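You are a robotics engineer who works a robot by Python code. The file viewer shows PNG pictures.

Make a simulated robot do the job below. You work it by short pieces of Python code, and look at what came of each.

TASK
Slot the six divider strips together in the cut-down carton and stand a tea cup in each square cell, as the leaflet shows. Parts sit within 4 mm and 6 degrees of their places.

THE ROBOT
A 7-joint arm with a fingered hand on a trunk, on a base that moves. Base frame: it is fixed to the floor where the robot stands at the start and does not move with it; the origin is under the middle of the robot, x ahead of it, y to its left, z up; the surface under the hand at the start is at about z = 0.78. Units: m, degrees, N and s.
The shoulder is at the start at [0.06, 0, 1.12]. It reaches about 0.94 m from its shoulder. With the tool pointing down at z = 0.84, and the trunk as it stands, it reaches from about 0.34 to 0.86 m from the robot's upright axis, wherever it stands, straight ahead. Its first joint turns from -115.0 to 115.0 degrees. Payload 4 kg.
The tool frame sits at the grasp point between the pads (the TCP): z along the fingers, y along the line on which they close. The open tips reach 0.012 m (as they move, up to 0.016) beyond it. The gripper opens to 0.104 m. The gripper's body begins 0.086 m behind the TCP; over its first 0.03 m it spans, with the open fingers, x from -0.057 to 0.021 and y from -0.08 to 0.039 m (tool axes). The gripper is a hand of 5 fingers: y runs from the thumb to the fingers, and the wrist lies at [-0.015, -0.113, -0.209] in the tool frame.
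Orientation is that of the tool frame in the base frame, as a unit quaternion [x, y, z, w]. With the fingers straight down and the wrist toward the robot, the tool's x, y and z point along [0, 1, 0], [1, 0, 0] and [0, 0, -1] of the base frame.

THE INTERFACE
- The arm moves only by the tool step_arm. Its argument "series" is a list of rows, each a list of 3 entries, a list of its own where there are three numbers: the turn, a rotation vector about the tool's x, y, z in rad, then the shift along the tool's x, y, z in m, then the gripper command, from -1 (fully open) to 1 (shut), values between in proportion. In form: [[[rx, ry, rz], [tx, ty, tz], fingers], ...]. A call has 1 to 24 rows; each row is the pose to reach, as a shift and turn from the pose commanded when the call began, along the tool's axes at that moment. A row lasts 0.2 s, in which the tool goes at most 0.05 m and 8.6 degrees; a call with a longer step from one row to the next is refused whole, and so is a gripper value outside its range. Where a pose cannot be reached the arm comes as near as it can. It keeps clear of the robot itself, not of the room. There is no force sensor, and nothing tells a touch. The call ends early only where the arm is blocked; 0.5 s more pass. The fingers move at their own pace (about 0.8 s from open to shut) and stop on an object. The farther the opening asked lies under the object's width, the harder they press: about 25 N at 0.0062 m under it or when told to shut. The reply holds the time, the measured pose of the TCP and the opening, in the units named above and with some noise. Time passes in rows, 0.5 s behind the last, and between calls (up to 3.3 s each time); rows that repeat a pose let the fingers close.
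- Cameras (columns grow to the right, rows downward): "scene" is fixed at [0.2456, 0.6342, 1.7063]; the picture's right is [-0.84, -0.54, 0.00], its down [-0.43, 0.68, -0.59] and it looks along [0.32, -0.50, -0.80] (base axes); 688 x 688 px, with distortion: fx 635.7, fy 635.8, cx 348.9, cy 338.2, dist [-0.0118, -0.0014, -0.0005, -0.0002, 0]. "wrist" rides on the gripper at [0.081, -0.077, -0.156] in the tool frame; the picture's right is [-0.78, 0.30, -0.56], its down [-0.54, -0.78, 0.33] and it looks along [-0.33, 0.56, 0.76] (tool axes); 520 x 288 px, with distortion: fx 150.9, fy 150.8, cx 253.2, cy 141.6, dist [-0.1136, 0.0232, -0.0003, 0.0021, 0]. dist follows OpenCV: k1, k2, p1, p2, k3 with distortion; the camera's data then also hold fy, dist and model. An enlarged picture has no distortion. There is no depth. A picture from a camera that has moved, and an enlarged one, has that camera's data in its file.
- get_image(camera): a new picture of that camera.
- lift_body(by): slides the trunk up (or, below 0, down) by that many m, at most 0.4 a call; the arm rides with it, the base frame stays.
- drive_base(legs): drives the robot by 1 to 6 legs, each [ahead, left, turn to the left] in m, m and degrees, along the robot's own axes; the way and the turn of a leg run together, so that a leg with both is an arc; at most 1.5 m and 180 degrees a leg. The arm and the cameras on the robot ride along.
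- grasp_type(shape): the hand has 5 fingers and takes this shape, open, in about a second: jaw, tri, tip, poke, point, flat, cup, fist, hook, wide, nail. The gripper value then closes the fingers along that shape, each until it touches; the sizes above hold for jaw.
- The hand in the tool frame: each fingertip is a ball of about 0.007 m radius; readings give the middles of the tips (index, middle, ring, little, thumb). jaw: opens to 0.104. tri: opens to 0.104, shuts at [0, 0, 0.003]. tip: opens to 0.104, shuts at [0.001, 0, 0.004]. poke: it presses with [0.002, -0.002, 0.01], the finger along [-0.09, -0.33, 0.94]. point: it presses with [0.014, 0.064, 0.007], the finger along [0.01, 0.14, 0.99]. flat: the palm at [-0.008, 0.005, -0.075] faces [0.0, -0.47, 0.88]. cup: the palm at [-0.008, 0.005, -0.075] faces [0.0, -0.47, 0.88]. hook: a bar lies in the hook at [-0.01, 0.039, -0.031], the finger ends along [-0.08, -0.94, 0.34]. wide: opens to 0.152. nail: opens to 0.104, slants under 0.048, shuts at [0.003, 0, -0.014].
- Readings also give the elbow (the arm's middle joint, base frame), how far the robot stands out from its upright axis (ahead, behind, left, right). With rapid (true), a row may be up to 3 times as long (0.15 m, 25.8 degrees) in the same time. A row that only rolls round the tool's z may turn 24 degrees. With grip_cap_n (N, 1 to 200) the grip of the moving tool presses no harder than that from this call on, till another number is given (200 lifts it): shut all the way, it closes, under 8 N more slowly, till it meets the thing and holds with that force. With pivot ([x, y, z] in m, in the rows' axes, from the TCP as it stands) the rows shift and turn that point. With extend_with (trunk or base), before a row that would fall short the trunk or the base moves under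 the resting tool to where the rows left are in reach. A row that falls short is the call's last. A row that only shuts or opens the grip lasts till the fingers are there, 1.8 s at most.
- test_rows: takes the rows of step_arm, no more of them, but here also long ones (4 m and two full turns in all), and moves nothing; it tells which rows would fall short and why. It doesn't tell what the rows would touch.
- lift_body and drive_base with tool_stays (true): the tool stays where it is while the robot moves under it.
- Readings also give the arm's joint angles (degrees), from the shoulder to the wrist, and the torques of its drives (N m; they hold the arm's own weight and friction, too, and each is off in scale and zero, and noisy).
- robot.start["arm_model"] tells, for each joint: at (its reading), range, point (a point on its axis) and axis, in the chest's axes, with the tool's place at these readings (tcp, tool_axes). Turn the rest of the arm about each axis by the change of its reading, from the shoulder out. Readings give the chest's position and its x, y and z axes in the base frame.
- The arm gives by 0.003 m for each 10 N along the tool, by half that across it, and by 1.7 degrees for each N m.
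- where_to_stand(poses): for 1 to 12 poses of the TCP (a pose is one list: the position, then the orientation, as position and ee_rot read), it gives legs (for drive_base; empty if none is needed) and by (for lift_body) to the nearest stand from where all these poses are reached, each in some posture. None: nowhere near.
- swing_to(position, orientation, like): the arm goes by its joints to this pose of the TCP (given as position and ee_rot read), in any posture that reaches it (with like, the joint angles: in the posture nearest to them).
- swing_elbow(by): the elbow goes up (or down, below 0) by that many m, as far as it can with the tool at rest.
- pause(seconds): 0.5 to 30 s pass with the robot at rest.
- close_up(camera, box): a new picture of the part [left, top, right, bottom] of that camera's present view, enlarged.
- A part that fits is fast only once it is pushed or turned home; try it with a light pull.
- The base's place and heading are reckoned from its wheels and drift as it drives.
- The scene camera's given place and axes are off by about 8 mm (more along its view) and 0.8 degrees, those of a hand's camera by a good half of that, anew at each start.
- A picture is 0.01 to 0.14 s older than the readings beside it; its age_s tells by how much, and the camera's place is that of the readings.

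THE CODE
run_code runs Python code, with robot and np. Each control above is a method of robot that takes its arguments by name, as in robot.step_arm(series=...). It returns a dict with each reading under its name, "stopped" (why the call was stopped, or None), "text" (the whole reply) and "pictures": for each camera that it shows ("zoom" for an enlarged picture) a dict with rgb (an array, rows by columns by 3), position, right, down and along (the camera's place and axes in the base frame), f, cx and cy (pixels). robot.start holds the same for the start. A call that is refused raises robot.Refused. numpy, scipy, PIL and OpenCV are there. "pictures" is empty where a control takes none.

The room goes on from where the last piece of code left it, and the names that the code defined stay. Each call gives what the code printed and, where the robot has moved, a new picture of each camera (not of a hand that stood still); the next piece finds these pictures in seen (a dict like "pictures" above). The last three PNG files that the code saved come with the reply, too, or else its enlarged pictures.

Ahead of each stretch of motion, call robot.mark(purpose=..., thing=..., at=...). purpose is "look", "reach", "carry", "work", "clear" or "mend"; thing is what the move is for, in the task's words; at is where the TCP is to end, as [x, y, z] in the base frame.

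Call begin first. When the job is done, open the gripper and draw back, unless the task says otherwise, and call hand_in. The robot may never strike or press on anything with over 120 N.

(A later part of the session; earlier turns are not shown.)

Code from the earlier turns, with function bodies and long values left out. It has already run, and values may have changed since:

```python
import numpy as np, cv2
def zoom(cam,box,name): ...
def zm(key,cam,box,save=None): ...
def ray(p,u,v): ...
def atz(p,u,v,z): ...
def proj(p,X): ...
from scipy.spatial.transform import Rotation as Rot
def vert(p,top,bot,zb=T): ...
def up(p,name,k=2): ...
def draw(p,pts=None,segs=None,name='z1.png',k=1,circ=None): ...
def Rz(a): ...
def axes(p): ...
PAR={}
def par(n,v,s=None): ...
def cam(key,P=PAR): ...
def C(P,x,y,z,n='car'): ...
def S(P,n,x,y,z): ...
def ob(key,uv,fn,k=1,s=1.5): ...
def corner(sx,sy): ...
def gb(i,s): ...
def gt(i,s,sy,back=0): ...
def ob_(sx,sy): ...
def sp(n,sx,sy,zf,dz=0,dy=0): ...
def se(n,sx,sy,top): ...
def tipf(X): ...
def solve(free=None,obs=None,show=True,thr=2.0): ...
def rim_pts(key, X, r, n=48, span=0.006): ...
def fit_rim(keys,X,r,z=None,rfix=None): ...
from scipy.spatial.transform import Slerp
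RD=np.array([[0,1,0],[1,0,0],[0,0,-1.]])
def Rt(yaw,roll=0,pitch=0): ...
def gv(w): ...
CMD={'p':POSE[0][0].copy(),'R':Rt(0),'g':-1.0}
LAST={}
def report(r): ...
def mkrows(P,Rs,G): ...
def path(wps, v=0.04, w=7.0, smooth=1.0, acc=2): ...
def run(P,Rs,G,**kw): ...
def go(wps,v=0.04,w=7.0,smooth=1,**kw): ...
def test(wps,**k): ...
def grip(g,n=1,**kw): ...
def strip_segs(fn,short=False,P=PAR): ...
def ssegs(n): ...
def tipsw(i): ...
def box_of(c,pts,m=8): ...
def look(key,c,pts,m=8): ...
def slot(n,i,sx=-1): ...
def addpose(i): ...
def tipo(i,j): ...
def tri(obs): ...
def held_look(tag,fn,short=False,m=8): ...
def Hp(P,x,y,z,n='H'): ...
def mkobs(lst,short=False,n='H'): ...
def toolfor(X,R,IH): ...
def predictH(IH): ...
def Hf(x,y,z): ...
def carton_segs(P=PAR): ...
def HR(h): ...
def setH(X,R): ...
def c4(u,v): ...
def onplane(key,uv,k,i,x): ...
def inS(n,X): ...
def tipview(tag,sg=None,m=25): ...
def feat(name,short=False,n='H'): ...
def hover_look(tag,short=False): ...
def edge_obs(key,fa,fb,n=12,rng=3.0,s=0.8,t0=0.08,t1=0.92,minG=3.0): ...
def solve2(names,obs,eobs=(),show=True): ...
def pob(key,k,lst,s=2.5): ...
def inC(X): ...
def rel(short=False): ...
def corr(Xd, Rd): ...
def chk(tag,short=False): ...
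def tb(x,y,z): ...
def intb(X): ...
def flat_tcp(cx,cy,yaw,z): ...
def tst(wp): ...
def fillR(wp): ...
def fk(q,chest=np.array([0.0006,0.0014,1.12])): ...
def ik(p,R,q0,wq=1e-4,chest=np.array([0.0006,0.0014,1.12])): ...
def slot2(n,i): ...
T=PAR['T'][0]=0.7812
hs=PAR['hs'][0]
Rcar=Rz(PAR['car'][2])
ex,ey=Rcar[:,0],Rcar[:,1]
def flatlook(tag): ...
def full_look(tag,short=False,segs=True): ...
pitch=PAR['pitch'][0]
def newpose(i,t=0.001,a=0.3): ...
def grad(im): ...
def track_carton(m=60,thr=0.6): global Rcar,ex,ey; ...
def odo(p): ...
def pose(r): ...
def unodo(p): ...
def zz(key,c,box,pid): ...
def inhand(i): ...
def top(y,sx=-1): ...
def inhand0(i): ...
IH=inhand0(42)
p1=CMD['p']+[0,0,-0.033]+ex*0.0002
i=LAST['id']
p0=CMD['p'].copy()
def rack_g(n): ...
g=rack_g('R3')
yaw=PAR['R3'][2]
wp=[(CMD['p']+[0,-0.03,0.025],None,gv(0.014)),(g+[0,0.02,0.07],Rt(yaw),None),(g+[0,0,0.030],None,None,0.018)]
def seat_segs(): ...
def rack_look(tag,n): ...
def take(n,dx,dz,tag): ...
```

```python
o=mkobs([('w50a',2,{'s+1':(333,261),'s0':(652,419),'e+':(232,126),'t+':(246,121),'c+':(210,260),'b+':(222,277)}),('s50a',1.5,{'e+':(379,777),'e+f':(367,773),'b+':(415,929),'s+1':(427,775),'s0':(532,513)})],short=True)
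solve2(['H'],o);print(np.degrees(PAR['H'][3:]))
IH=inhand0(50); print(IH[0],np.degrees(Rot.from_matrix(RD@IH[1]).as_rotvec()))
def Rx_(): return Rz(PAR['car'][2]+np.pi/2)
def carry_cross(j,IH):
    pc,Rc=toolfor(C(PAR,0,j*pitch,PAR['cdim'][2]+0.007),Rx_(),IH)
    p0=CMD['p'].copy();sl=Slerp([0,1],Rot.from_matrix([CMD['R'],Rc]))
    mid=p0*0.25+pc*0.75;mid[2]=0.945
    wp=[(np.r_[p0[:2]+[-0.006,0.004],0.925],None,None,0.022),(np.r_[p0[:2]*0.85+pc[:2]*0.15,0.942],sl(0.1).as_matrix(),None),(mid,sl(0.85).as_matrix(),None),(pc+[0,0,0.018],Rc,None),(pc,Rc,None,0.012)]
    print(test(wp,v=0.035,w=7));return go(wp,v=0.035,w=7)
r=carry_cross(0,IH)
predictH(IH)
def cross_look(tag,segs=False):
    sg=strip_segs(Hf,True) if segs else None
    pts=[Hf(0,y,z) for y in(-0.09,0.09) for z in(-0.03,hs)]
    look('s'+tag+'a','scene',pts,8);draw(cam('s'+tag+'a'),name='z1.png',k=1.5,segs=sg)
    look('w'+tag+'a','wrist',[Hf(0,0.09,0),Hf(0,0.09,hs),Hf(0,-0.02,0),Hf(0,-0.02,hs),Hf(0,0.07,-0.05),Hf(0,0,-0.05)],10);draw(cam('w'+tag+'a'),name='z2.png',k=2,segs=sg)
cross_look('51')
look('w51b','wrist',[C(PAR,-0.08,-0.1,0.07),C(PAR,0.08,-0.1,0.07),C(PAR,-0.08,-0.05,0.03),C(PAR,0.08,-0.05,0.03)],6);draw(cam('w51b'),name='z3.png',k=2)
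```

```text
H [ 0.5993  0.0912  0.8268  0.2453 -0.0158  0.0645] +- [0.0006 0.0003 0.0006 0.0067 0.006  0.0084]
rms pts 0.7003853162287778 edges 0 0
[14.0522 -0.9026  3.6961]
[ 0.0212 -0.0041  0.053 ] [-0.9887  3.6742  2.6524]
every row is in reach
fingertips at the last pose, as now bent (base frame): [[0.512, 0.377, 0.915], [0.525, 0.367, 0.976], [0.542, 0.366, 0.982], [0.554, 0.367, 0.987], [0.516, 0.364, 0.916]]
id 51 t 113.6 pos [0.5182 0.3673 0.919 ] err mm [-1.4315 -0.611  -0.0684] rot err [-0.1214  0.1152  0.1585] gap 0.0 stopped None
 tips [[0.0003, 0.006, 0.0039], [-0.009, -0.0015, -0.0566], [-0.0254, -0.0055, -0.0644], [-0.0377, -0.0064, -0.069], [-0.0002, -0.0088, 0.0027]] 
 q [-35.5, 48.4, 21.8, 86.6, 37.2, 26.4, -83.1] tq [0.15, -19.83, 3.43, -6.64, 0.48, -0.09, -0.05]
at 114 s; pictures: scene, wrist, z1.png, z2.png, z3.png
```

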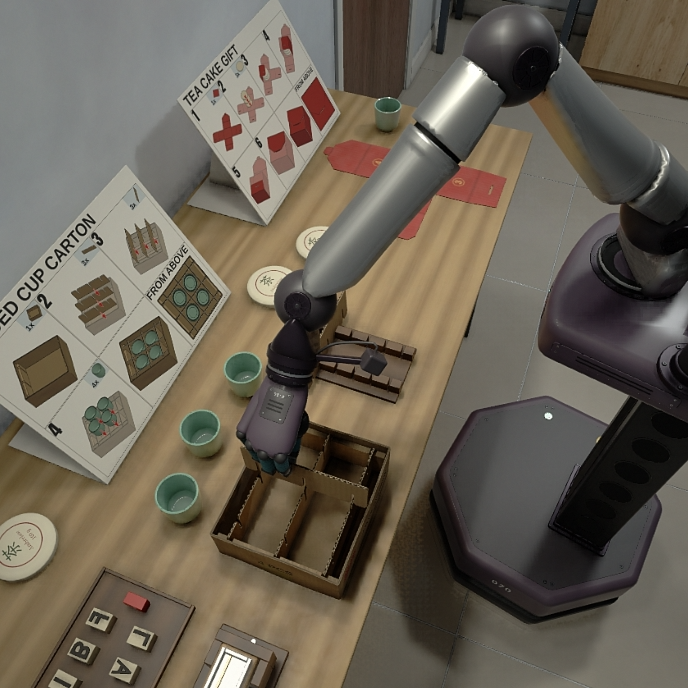

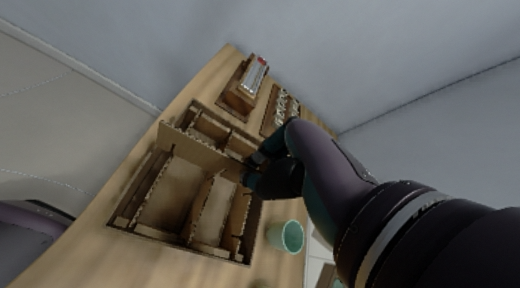

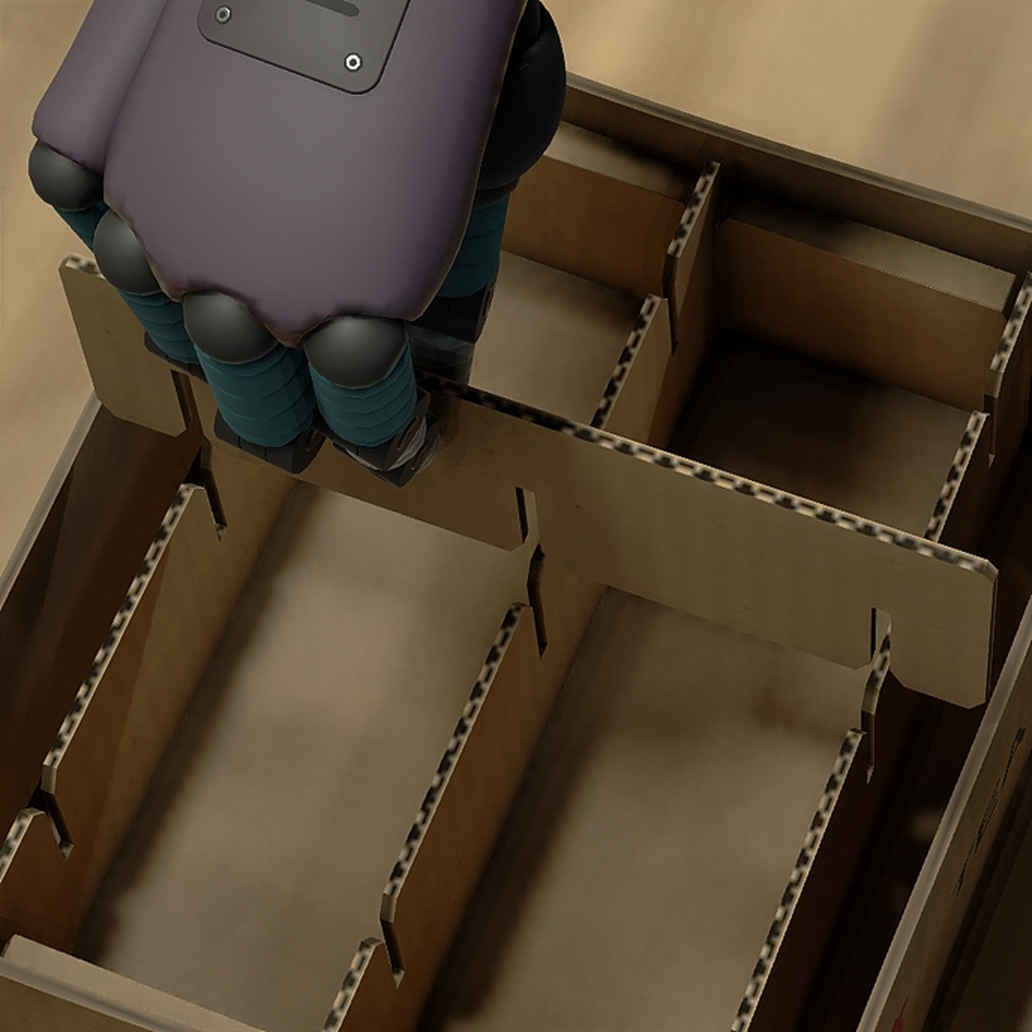

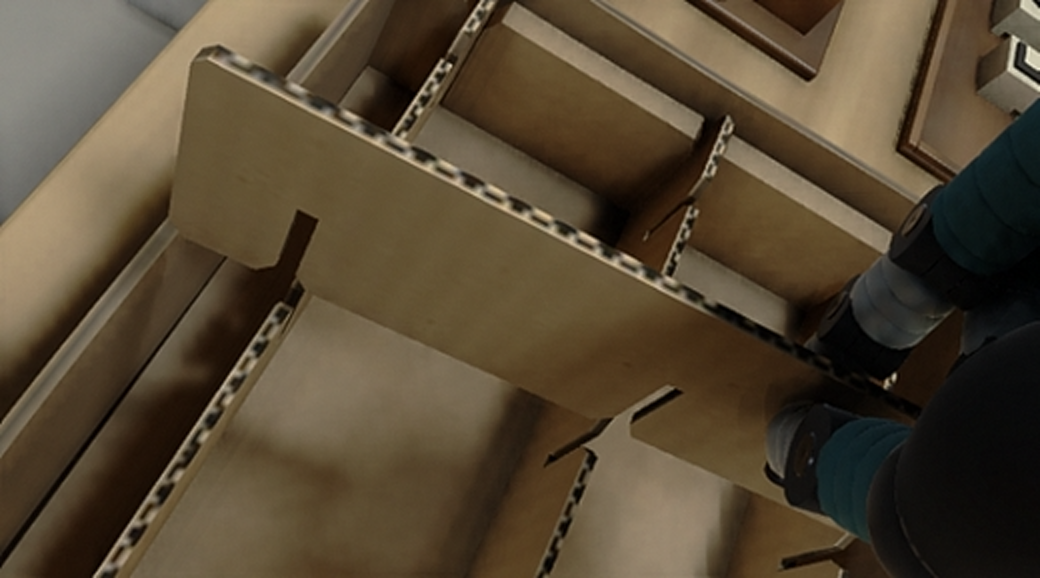

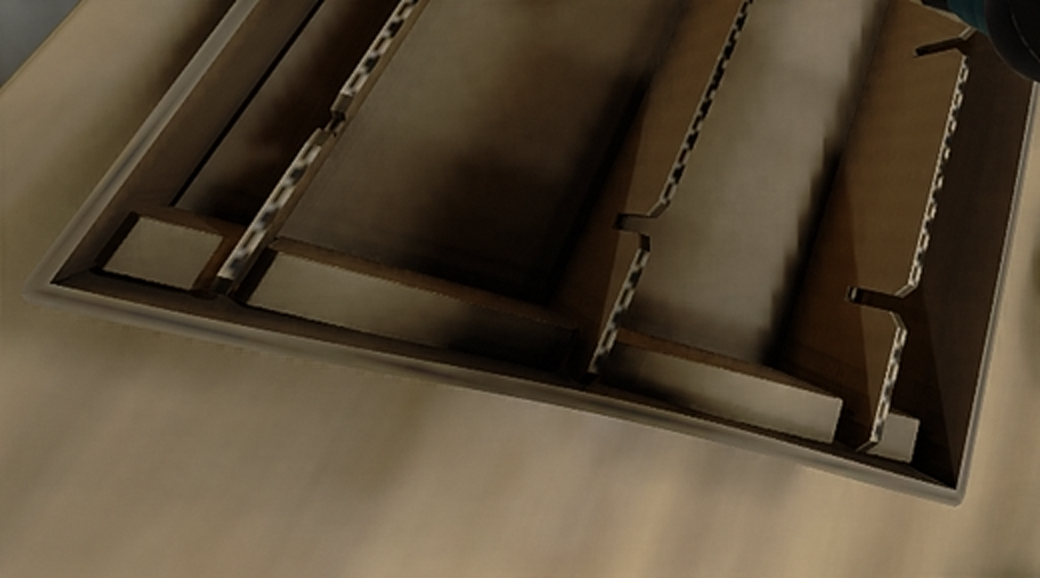

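```python
MN={1:'MA',0:'M0',-1:'MB'}
def reset_M():
    for k,n in MN.items(): par(n,np.r_[C(PAR,k*pitch,0,PAR['fz'][0]),PAR['car'][2],0,0],[0.0007,0.0007,0.001,0.005,0.002,0.015])
def ms(k,j): return feat('s%+d'%j if j else 's0',False,MN[k])
def relx(j):
    for k in(-1,0,1):
        X=Hf(0,-k*pitch,0);Y=Hp(PAR,0,j*pitch,hs,MN[k])
        print('  crossing k',k,'offset x\',y\',z mm',np.round(Rcar.T@(X-Y)*1000,1))
    print('  centre',np.round(inC(Hf(0,0,0))*1000,1),'angles',np.degrees(PAR['H'][3:]-[PAR['car'][2]+np.pi/2,0,0]))
reset_M();newpose(51,0.002,0.4)
oc=pob('w51a',2,[((546,462),ms(0,0)),((645,237),ms(0,1)),((782,564),ms(1,0)),((702,121),gt(0,-1,1,1)),((514,5),gt(-1,1,1,1))],3)+pob('w51b',2,[((615,222),ms(0,-1)),((848,294),ms(1,-1)),((916,51),ms(1,0)),((955,487),corner(1,-1)),((52,282),corner(-1,-1)),((842,399),gt(1,-1,-1)),((279,253),gt(-1,1,-1)),((224,236),gt(-1,-1,-1))],3)
oc+=pob('s51a',1.5,[((543,653),ms(0,0)),((399,980),ms(0,1)),((675,349),ms(0,-1)),((221,535),ms(1,0)),((68,853),ms(1,1)),((869,775),ms(-1,0)),((991,460),ms(-1,-1))],3.5)
o=mkobs([('w51a',2,{'s+1':(308,214),'s0':(673,389),'e+':(191,63),'t+':(207,58),'c+':(168,216),'b+':(179,235)}),('s51a',1.5,{'s+1f':(882,610),'s0f':(526,490),'b+f':(968,709),'c+f':(984,703,4),'b-f':(116,417),'c-f':(96,396),'e-f':(60,268,4)})],short=True)
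solve2(['H','dp51','MA','M0','MB'],o+oc,show=True);relx(0)
draw(cam('s51a'),segs=strip_segs(Hf,True),name='z1.png',k=1.5);draw(cam('w51a'),segs=strip_segs(Hf,True)+carton_segs(),name='z2.png',k=2)
```

```text
H [ 0.4951  0.3617  0.8678  1.7939 -0.0081  0.0014] +- [0.0003 0.0004 0.0008 0.0036 0.0064 0.0076]
dp51 [-0.0007 -0.0004  0.0011 -0.0002 -0.001   0.0011] +- [0.0004 0.0005 0.0007 0.0047 0.0046 0.0025]
MA [ 0.5675  0.3783  0.7874  0.2053 -0.      0.0018] +- [0.0005 0.0004 0.001  0.0045 0.002  0.0134]
M0 [ 0.4978  0.3634  0.7866  0.2047  0.0001 -0.0014] +- [0.0005 0.0003 0.0007 0.0037 0.002  0.0129]
MB [ 0.4284  0.3493  0.7865  0.2046 -0.0001  0.0011] +- [0.0005 0.0005 0.0009 0.0047 0.002  0.0132]
rms pts 0.6803213538280993 edges 0 0
   5 w51a [ 89.25 117.25] [3.22   0.6924]
  crossing k -1 offset x',y',z mm [-3.2 -2.7 15.1]
  crossing k 0 offset x',y',z mm [-2.9 -1.1 15.6]
  crossing k 1 offset x',y',z mm [-3.3 -0.2 15.4]
  centre [-3.1 -1.5 86.6] angles [ 1.0597 -0.4618  0.0795]
at 114 s; pictures: z1.png, z2.png
```

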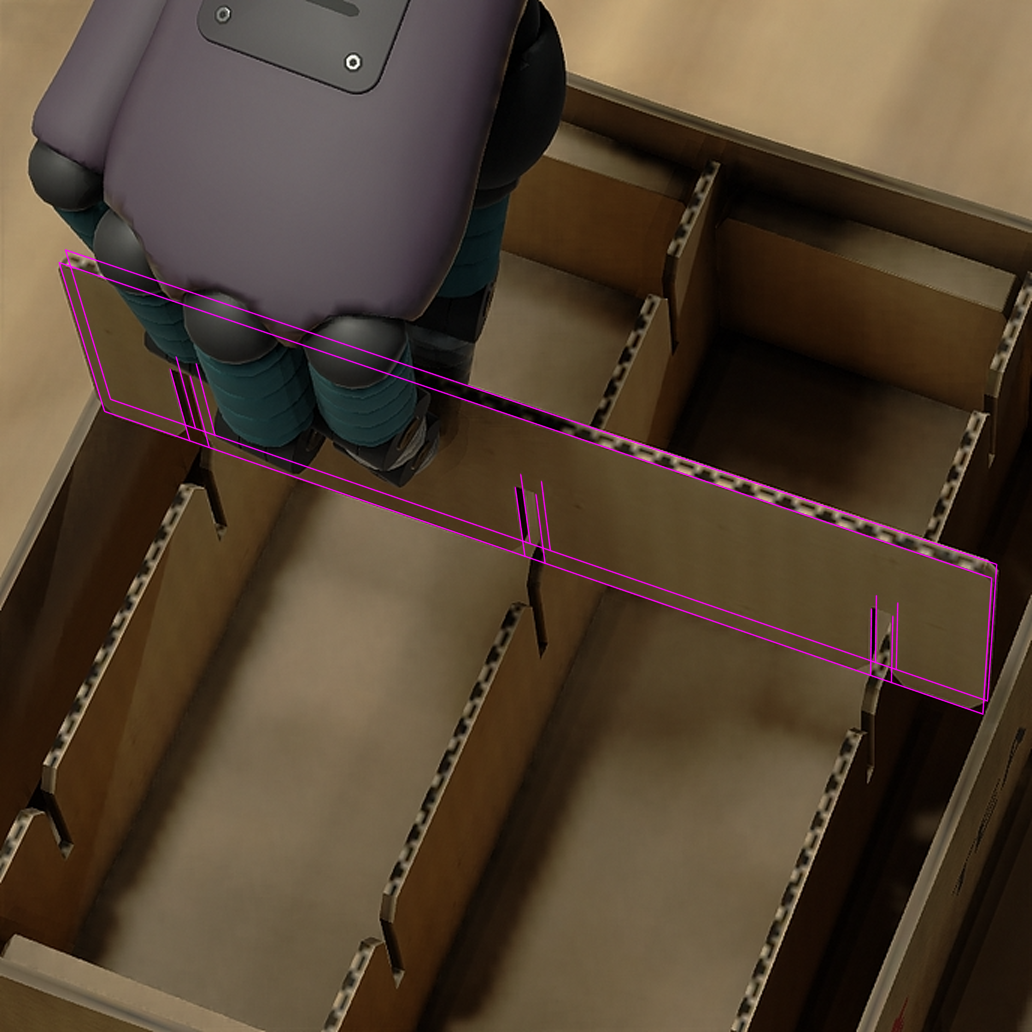

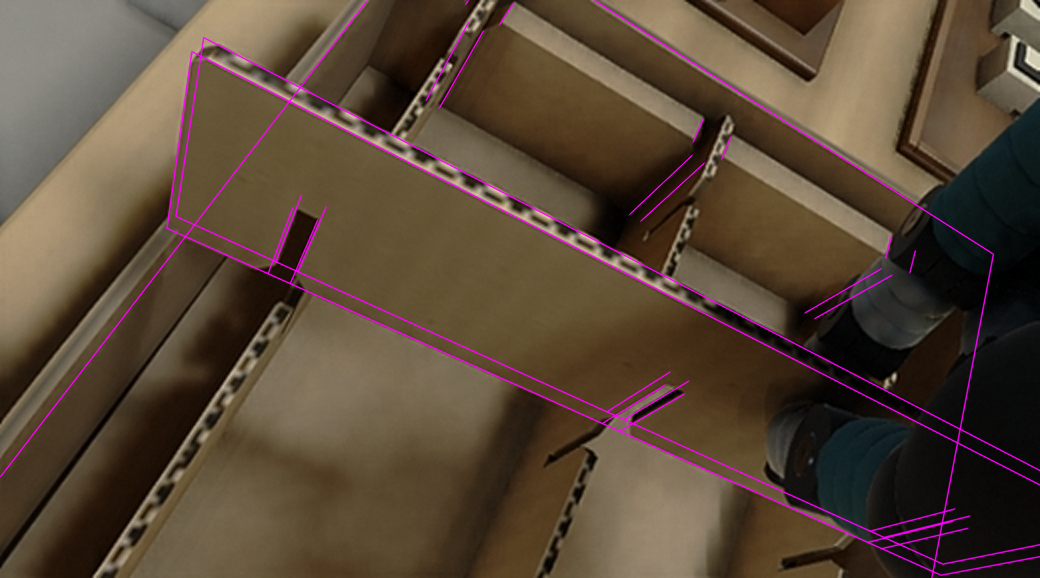

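```python
IH=inhand0(51)
def cross_target(j,z):
    Y=np.mean([Hp(PAR,0,j*pitch,hs/2,MN[k]) for k in(-1,0,1)],0);Y[2]=T+z;return Y
def lower_cross(j,tag):
    p1,R1=corr(cross_target(j,0.0805),Rx_())
    go([(p1,R1,None,0.003)])
    predictH(IH);relx(j)
    d=cross_target(j,0.040)-PAR['H'][:3];d[:2]*=0.7
    go([(CMD['p']+np.r_[d[:2],-0.004],None,None,0.004),(CMD['p']+d,None,None,0.008)])
    predictH(IH);relx(j);track_carton(thr=0.75)
    cross_look(tag,True)
lower_cross(0,'53')
```

```text
id 52 t 114.9 pos [0.5214 0.3695 0.9139] err mm [-1.5248  0.0342  1.1609] rot err [-0.0188 -0.0884  0.3014] gap 0.0 stopped None
 tips [[0.0003, 0.006, 0.0039], [-0.009, -0.0015, -0.0566], [-0.0254, -0.0055, -0.0644], [-0.0377, -0.0064, -0.069], [-0.0002, -0.0088, 0.0027]] 
 q [-35.0, 49.5, 22.3, 86.4, 37.6, 25.5, -83.3] tq [-0.31, -19.69, 3.25, -6.28, 0.56, -0.12, -0.02]
  crossing k -1 offset x',y',z mm [ 0.1  0.4 10.4]
  crossing k 0 offset x',y',z mm [ 0.5  0.9 10.6]
  crossing k 1 offset x',y',z mm [ 0.   0.6 10.1]
  centre [ 0.3  0.5 81.6] angles [ 0.142  -0.2216 -0.0554]
id 53 t 116.8 pos [0.5209 0.3686 0.8715] err mm [-1.9542 -0.3922  0.3969] rot err [-0.0188 -0.0884  0.3014] gap 0.0 stopped None
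 tips [[0.0003, 0.006, 0.0039], [-0.009, -0.0015, -0.0566], [-0.025, -0.0055, -0.0646], [-0.0377, -0.0064, -0.069], [0.0, -0.0066, 0.003]] 
 q [-33.2, 55.2, 24.9, 85.9, 37.6, 21.3, -87.3] tq [-0.03, -20.41, 3.87, -5.74, 0.44, -0.07, -0.02]
  crossing k -1 offset x',y',z mm [ -0.5  -0.4 -32. ]
  crossing k 0 offset x',y',z mm [ -0.2   0.1 -31.8]
  crossing k 1 offset x',y',z mm [ -0.6  -0.1 -32.3]
  centre [-0.4 -0.2 39.2] angles [ 0.142  -0.2216 -0.0554]
cA [-13.9  45.2] 0.46 | cB [ 16.8 -12.9] 0.96 | cC [23.8 -7. ] 0.98 | cC [24.7 -9.1] 0.96 | cD [ 26.6 -14.2] 0.96 | cD [ 24.1 -10.9] 0.77 | 
carton shift from start mm/deg [-2.8112 -3.1995] 0.34666929237324806 5
at 117 s; pictures: scene, wrist, z1.png, z2.png
```

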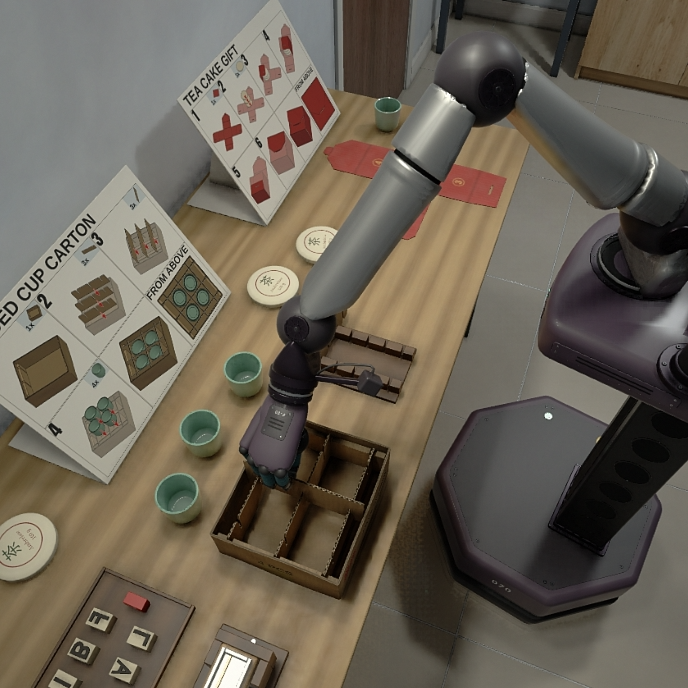

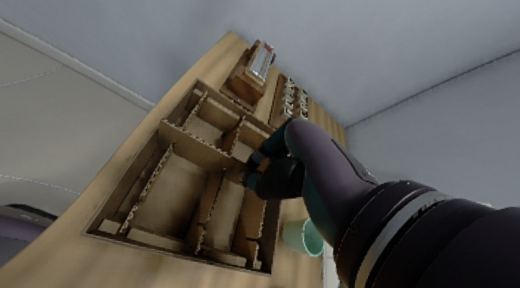

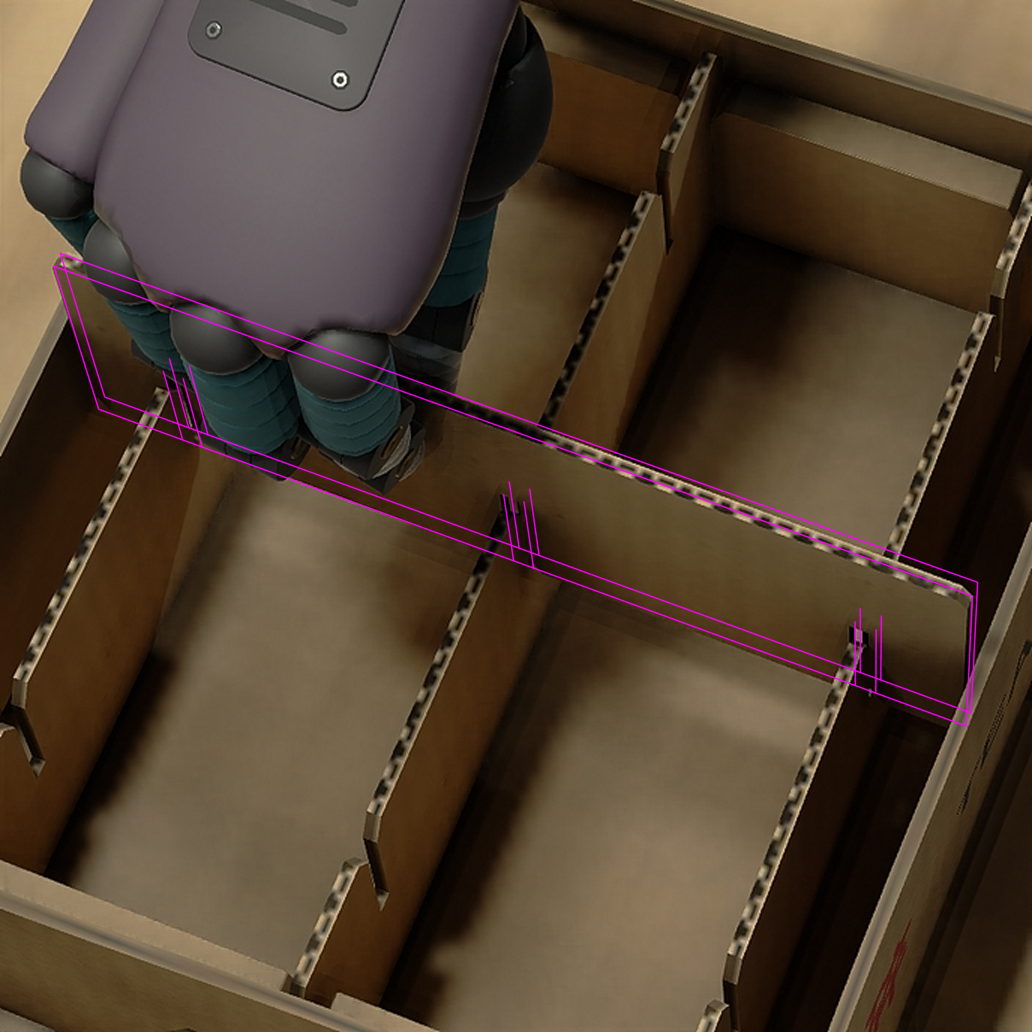

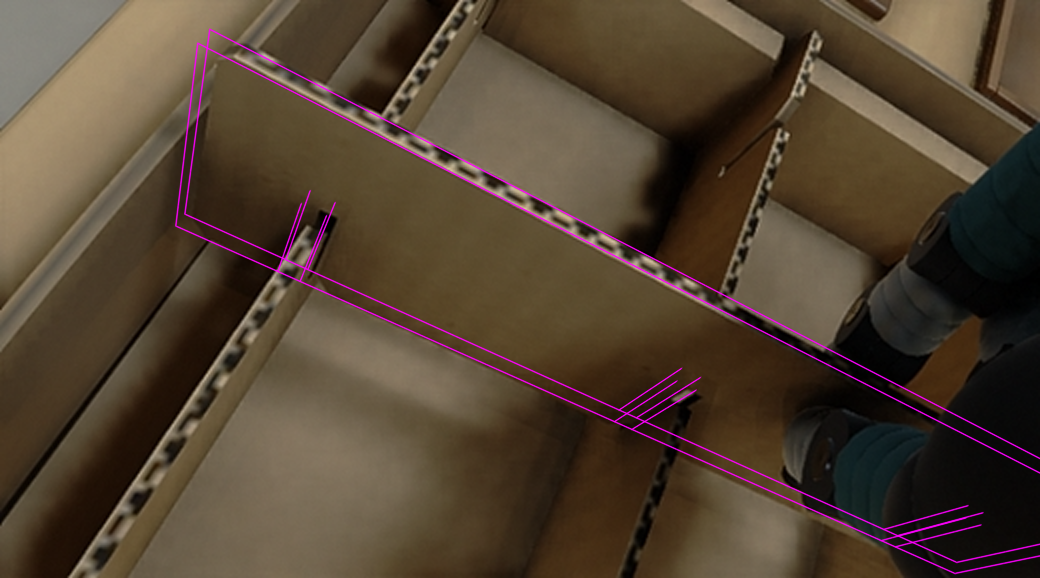

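```python
r=go([(CMD['p']+[0,0,-0.0335],None,None,0.006)])
predictH(IH);relx(0);track_carton(thr=0.75)
cross_look('54',False)
```

```text
id 54 t 118.6 pos [0.521  0.3699 0.8384] err mm [-1.8524  0.9076  0.7969] rot err [-0.0188 -0.0884  0.3014] gap 0.0 stopped None
 tips [[0.0003, 0.006, 0.0039], [-0.009, -0.0015, -0.0566], [-0.025, -0.0055, -0.0646], [-0.0377, -0.0064, -0.069], [0.0, -0.0066, 0.003]] 
 q [-32.1, 59.9, 26.8, 85.0, 37.2, 18.4, -90.0] tq [0.45, -20.37, 4.13, -5.0, 0.3, -0.01, -0.07]
  crossing k -1 offset x',y',z mm [ -0.2   0.9 -65.1]
  crossing k 0 offset x',y',z mm [  0.2   1.3 -64.9]
  crossing k 1 offset x',y',z mm [ -0.3   1.1 -65.4]
  centre [-0.   1.   6.1] angles [ 0.1474 -0.2216 -0.0554]
cA [-34.9   2.2] 0.52 | cB [ 16.8 -12.9] 0.96 | cC [23.8 -6.9] 0.98 | cC [24.7 -9.1] 0.96 | cD [ 26.6 -14.1] 0.96 | cD [ 24.1 -10.9] 0.79 | 
carton shift from start mm/deg [-2.8111 -3.1974] 0.3462784193302022 5
at 119 s; pictures: scene, wrist, z1.png, z2.png
```

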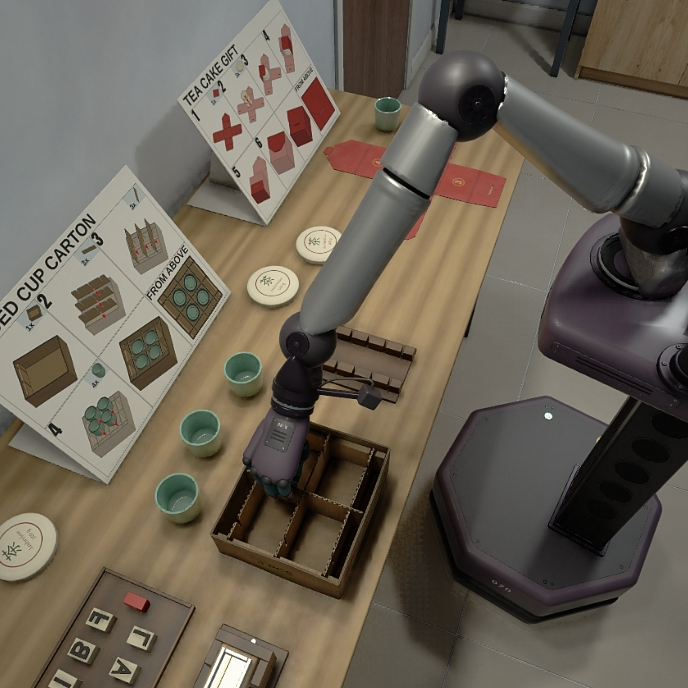

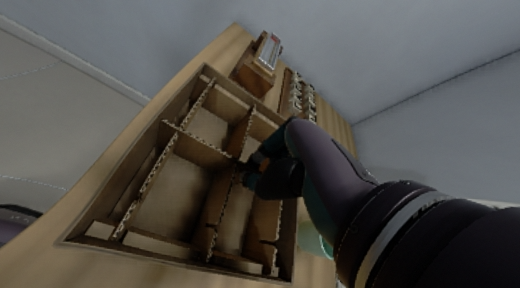

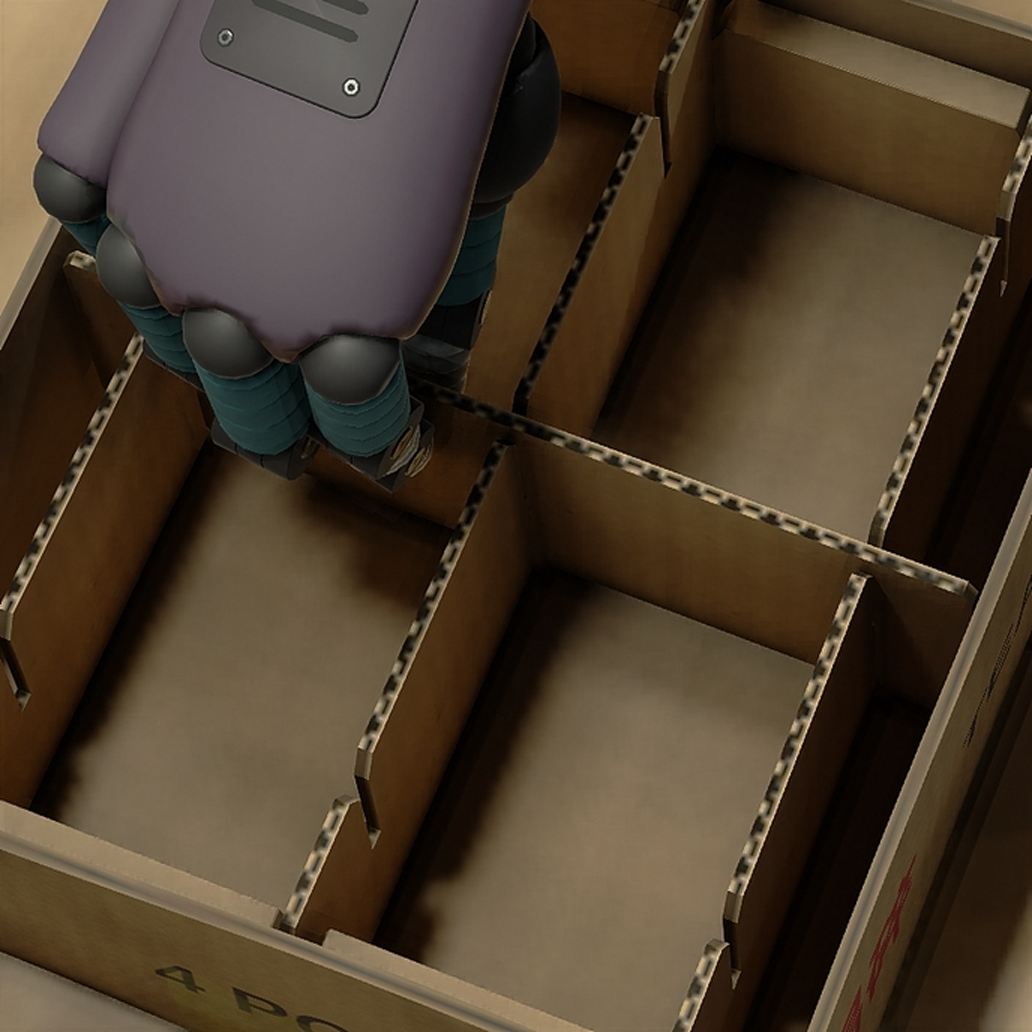

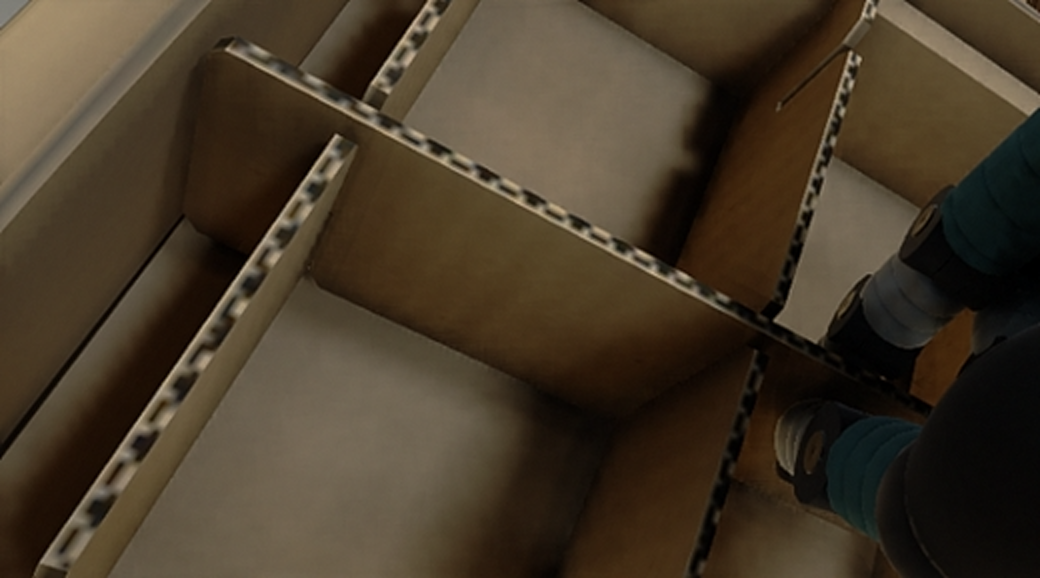

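```python
def to_rack(n,label,rise):
    p0=CMD['p'].copy();g=rack_g(n)+Rz(PAR[n][2])[:,0]*0.001;Rg=Rt(PAR[n][2]);sl=Slerp([0,1],Rot.from_matrix([CMD['R'],Rg]))
    robot.mark(purpose='reach',thing=label,at=g.tolist())
    wp=[(p0+[0,0,rise],None,None,0.018),(np.r_[p0[:2]*0.9+g[:2]*0.1,0.915],sl(0.1).as_matrix(),gv(0.014)),(np.r_[p0[:2]*0.1+g[:2]*0.9,0.915],Rg,None),(g+[0,0,0.05],None,None),(g+[0,0,0.030],None,None,0.015)]
    return go(wp,v=0.04,w=7.5)
robot.mark(purpose='clear',thing='middle slots-down divider strip, seated',at=(CMD['p']+[0,0,0.04]).tolist())
r=grip(gv(0.014),1)
r=to_rack('R2','second slots-down divider strip in the rack',0.04)
track_carton(thr=0.75)
look('s56b','scene',[C(PAR,x,y,z) for x in(-0.09,0.09) for y in(-0.1,0.1) for z in(0,0.07)],4);draw(cam('s56b'),name='z3.png',k=1.5)
rack_look('56a','R2')
```

```text
id 55 t 120.0 pos [0.5218 0.3683 0.8386] err mm [-1.0546 -0.6934  0.9969] rot err [-0.0188 -0.0884  0.3014] gap 0.0125 stopped None
 tips [[0.0008, 0.0148, 0.004], [-0.0082, -0.0024, -0.0495], [-0.0254, -0.0072, -0.0558], [-0.0367, -0.0081, -0.0632], [0.0, -0.0147, 0.003]] 
 q [-32.1, 60.0, 26.8, 84.9, 37.2, 18.3, -90.0] tq [0.05, -21.09, 4.27, -4.95, 0.36, 0.09, -0.02]
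id 56 t 124.4 pos [0.6376 0.0799 0.8729] err mm [-0.904  -0.3742  1.3682] rot err [-0.0158  0.1613  0.1313] gap 0.0125 stopped None
 tips [[0.0007, 0.0141, 0.0036], [-0.0073, -0.0022, -0.0469], [-0.0249, -0.0068, -0.0549], [-0.0362, -0.0081, -0.0623], [0.0, -0.0147, 0.003]] 
 q [-15.4, 38.4, 19.4, 118.9, 59.5, -24.6, -48.6] tq [0.2, -15.01, 1.42, -4.31, -0.24, -0.54, 0.0]
cA [15.1 -7.2] 0.98 | cB [ 16.8 -12.9] 0.97 | cC [23.8 -6.9] 0.98 | cC [24.7 -9.1] 0.96 | cD [ 26.6 -14.1] 0.96 | cD [ 24.1 -10.8] 0.78 | 
carton shift from start mm/deg [-2.8009 -3.1948] 0.3514446873472941 6
[array([ 0.0154, -0.0215,  0.0147]), array([-0.0134, -0.0222,  0.0154])]
at 124 s; pictures: scene, wrist, z3.png, z1.png, z2.png
```

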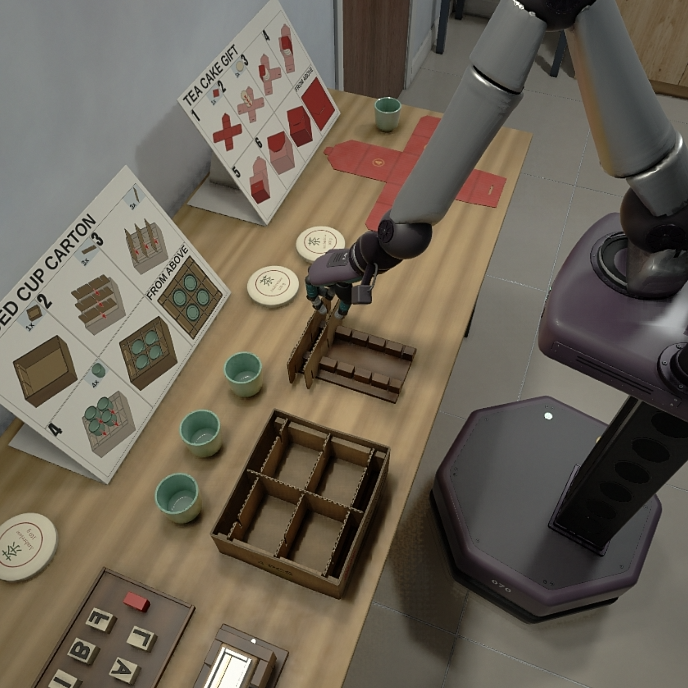

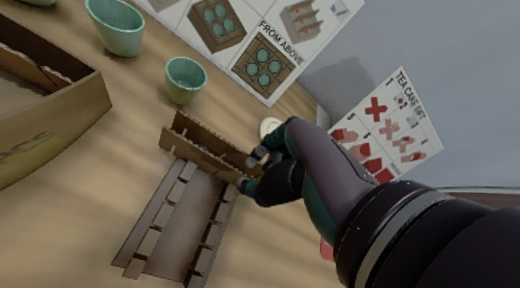

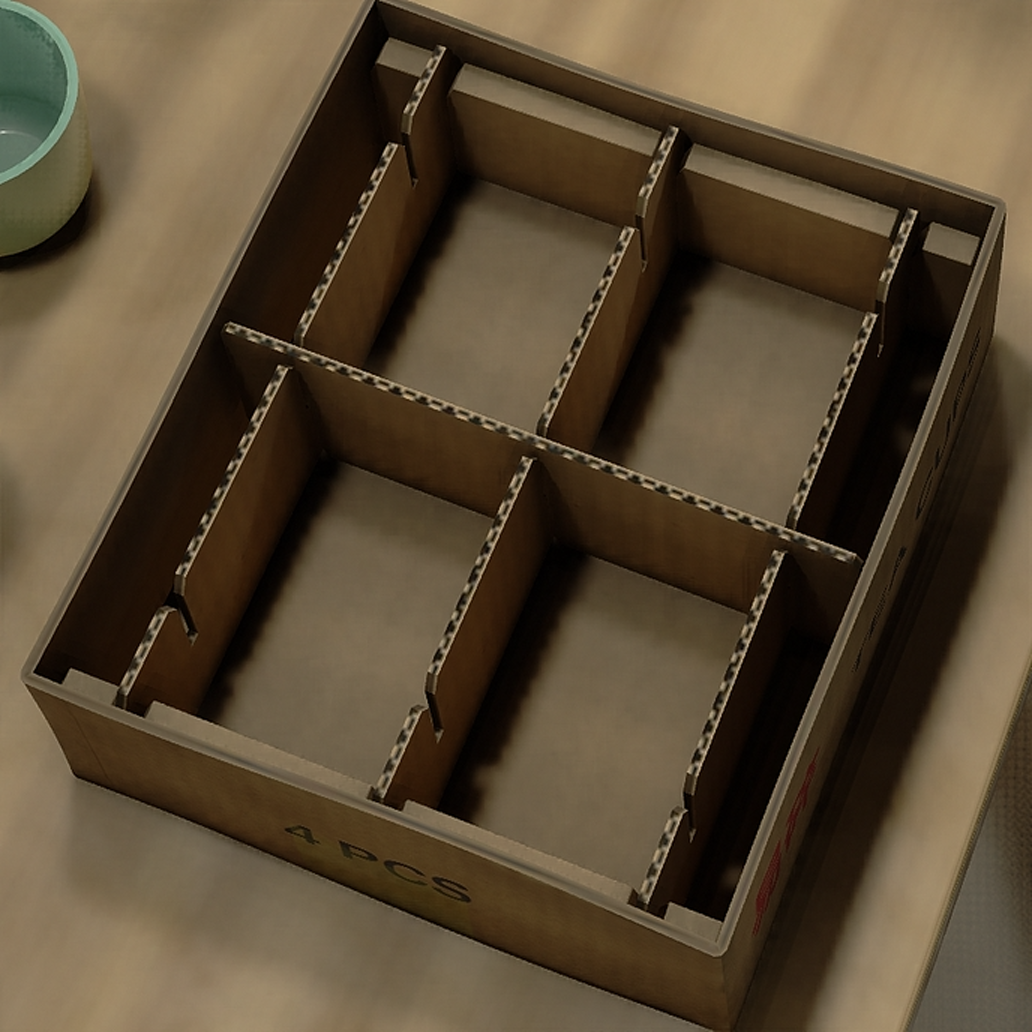

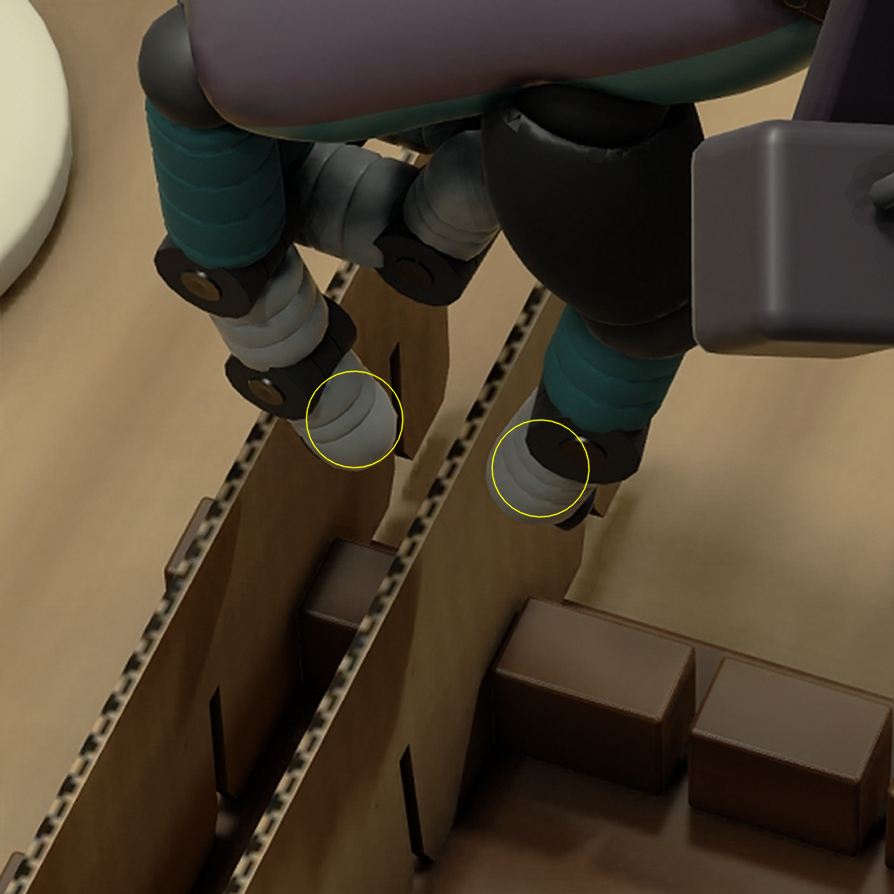

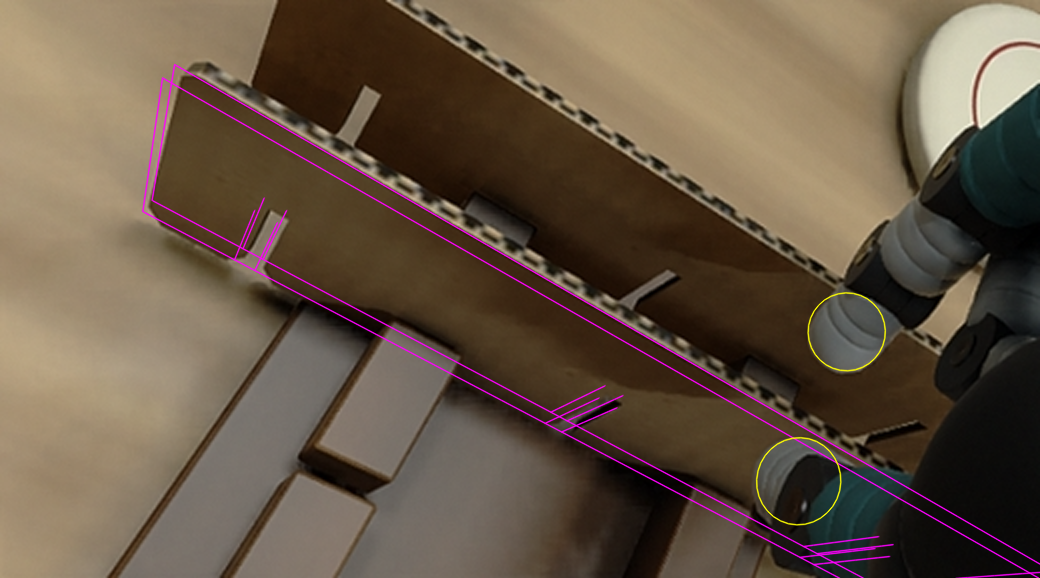

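```python
take('R2',-0.0015,-0.0305,('second slots-down divider strip, across the left slots',C(PAR,0.022,pitch,0.07)))
full_look('59a',short=True,segs=False)
```

```text
id 57 t 126.1 pos [0.6362 0.079  0.8423] err mm [-0.834  -0.98    1.2682] rot err [-0.0158  0.1613  0.1313] gap 0.0125 stopped None
 tips [[0.0007, 0.0141, 0.0036], [-0.0073, -0.0022, -0.0469], [-0.0249, -0.0068, -0.0549], [-0.0362, -0.0081, -0.0623], [0.0, -0.0147, 0.003]] 
 q [-13.9, 44.0, 21.2, 118.5, 52.0, -28.7, -42.8] tq [-0.38, -15.66, 1.67, -3.45, -0.11, -0.67, -0.07]
id 58 t 127.6 pos [0.6364 0.079  0.8419] err mm [-0.634  -0.9803  0.8682] rot err [-0.0158  0.1613  0.1313] gap 0.0002 stopped None
 tips [[0.0011, 0.0061, 0.005], [-0.0078, -0.0033, -0.0534], [-0.0247, -0.0072, -0.0598], [-0.0353, -0.0078, -0.0657], [0.0005, -0.0076, 0.0034]] 
 q [-13.9, 44.0, 21.2, 118.5, 51.9, -28.7, -42.7] tq [-0.02, -16.09, 1.92, -2.85, -0.17, -0.48, -0.01]
id 59 t 129.5 pos [0.6357 0.0797 0.8819] err mm [-1.333  -0.2793  0.8682] rot err [-0.0158  0.1613  0.1313] gap 0.0002 stopped None
 tips [[0.0011, 0.0061, 0.005], [-0.0082, -0.0028, -0.0556], [-0.0254, -0.0059, -0.0627], [-0.0359, -0.007, -0.0693], [0.0005, -0.0076, 0.0034]] 
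 q [-16.6, 36.3, 18.2, 119.4, 62.0, -23.2, -50.2] tq [-0.35, -15.59, 0.94, -4.34, -0.1, -0.42, -0.07]
at 129 s; pictures: scene, wrist, z1.png, z2.png
```

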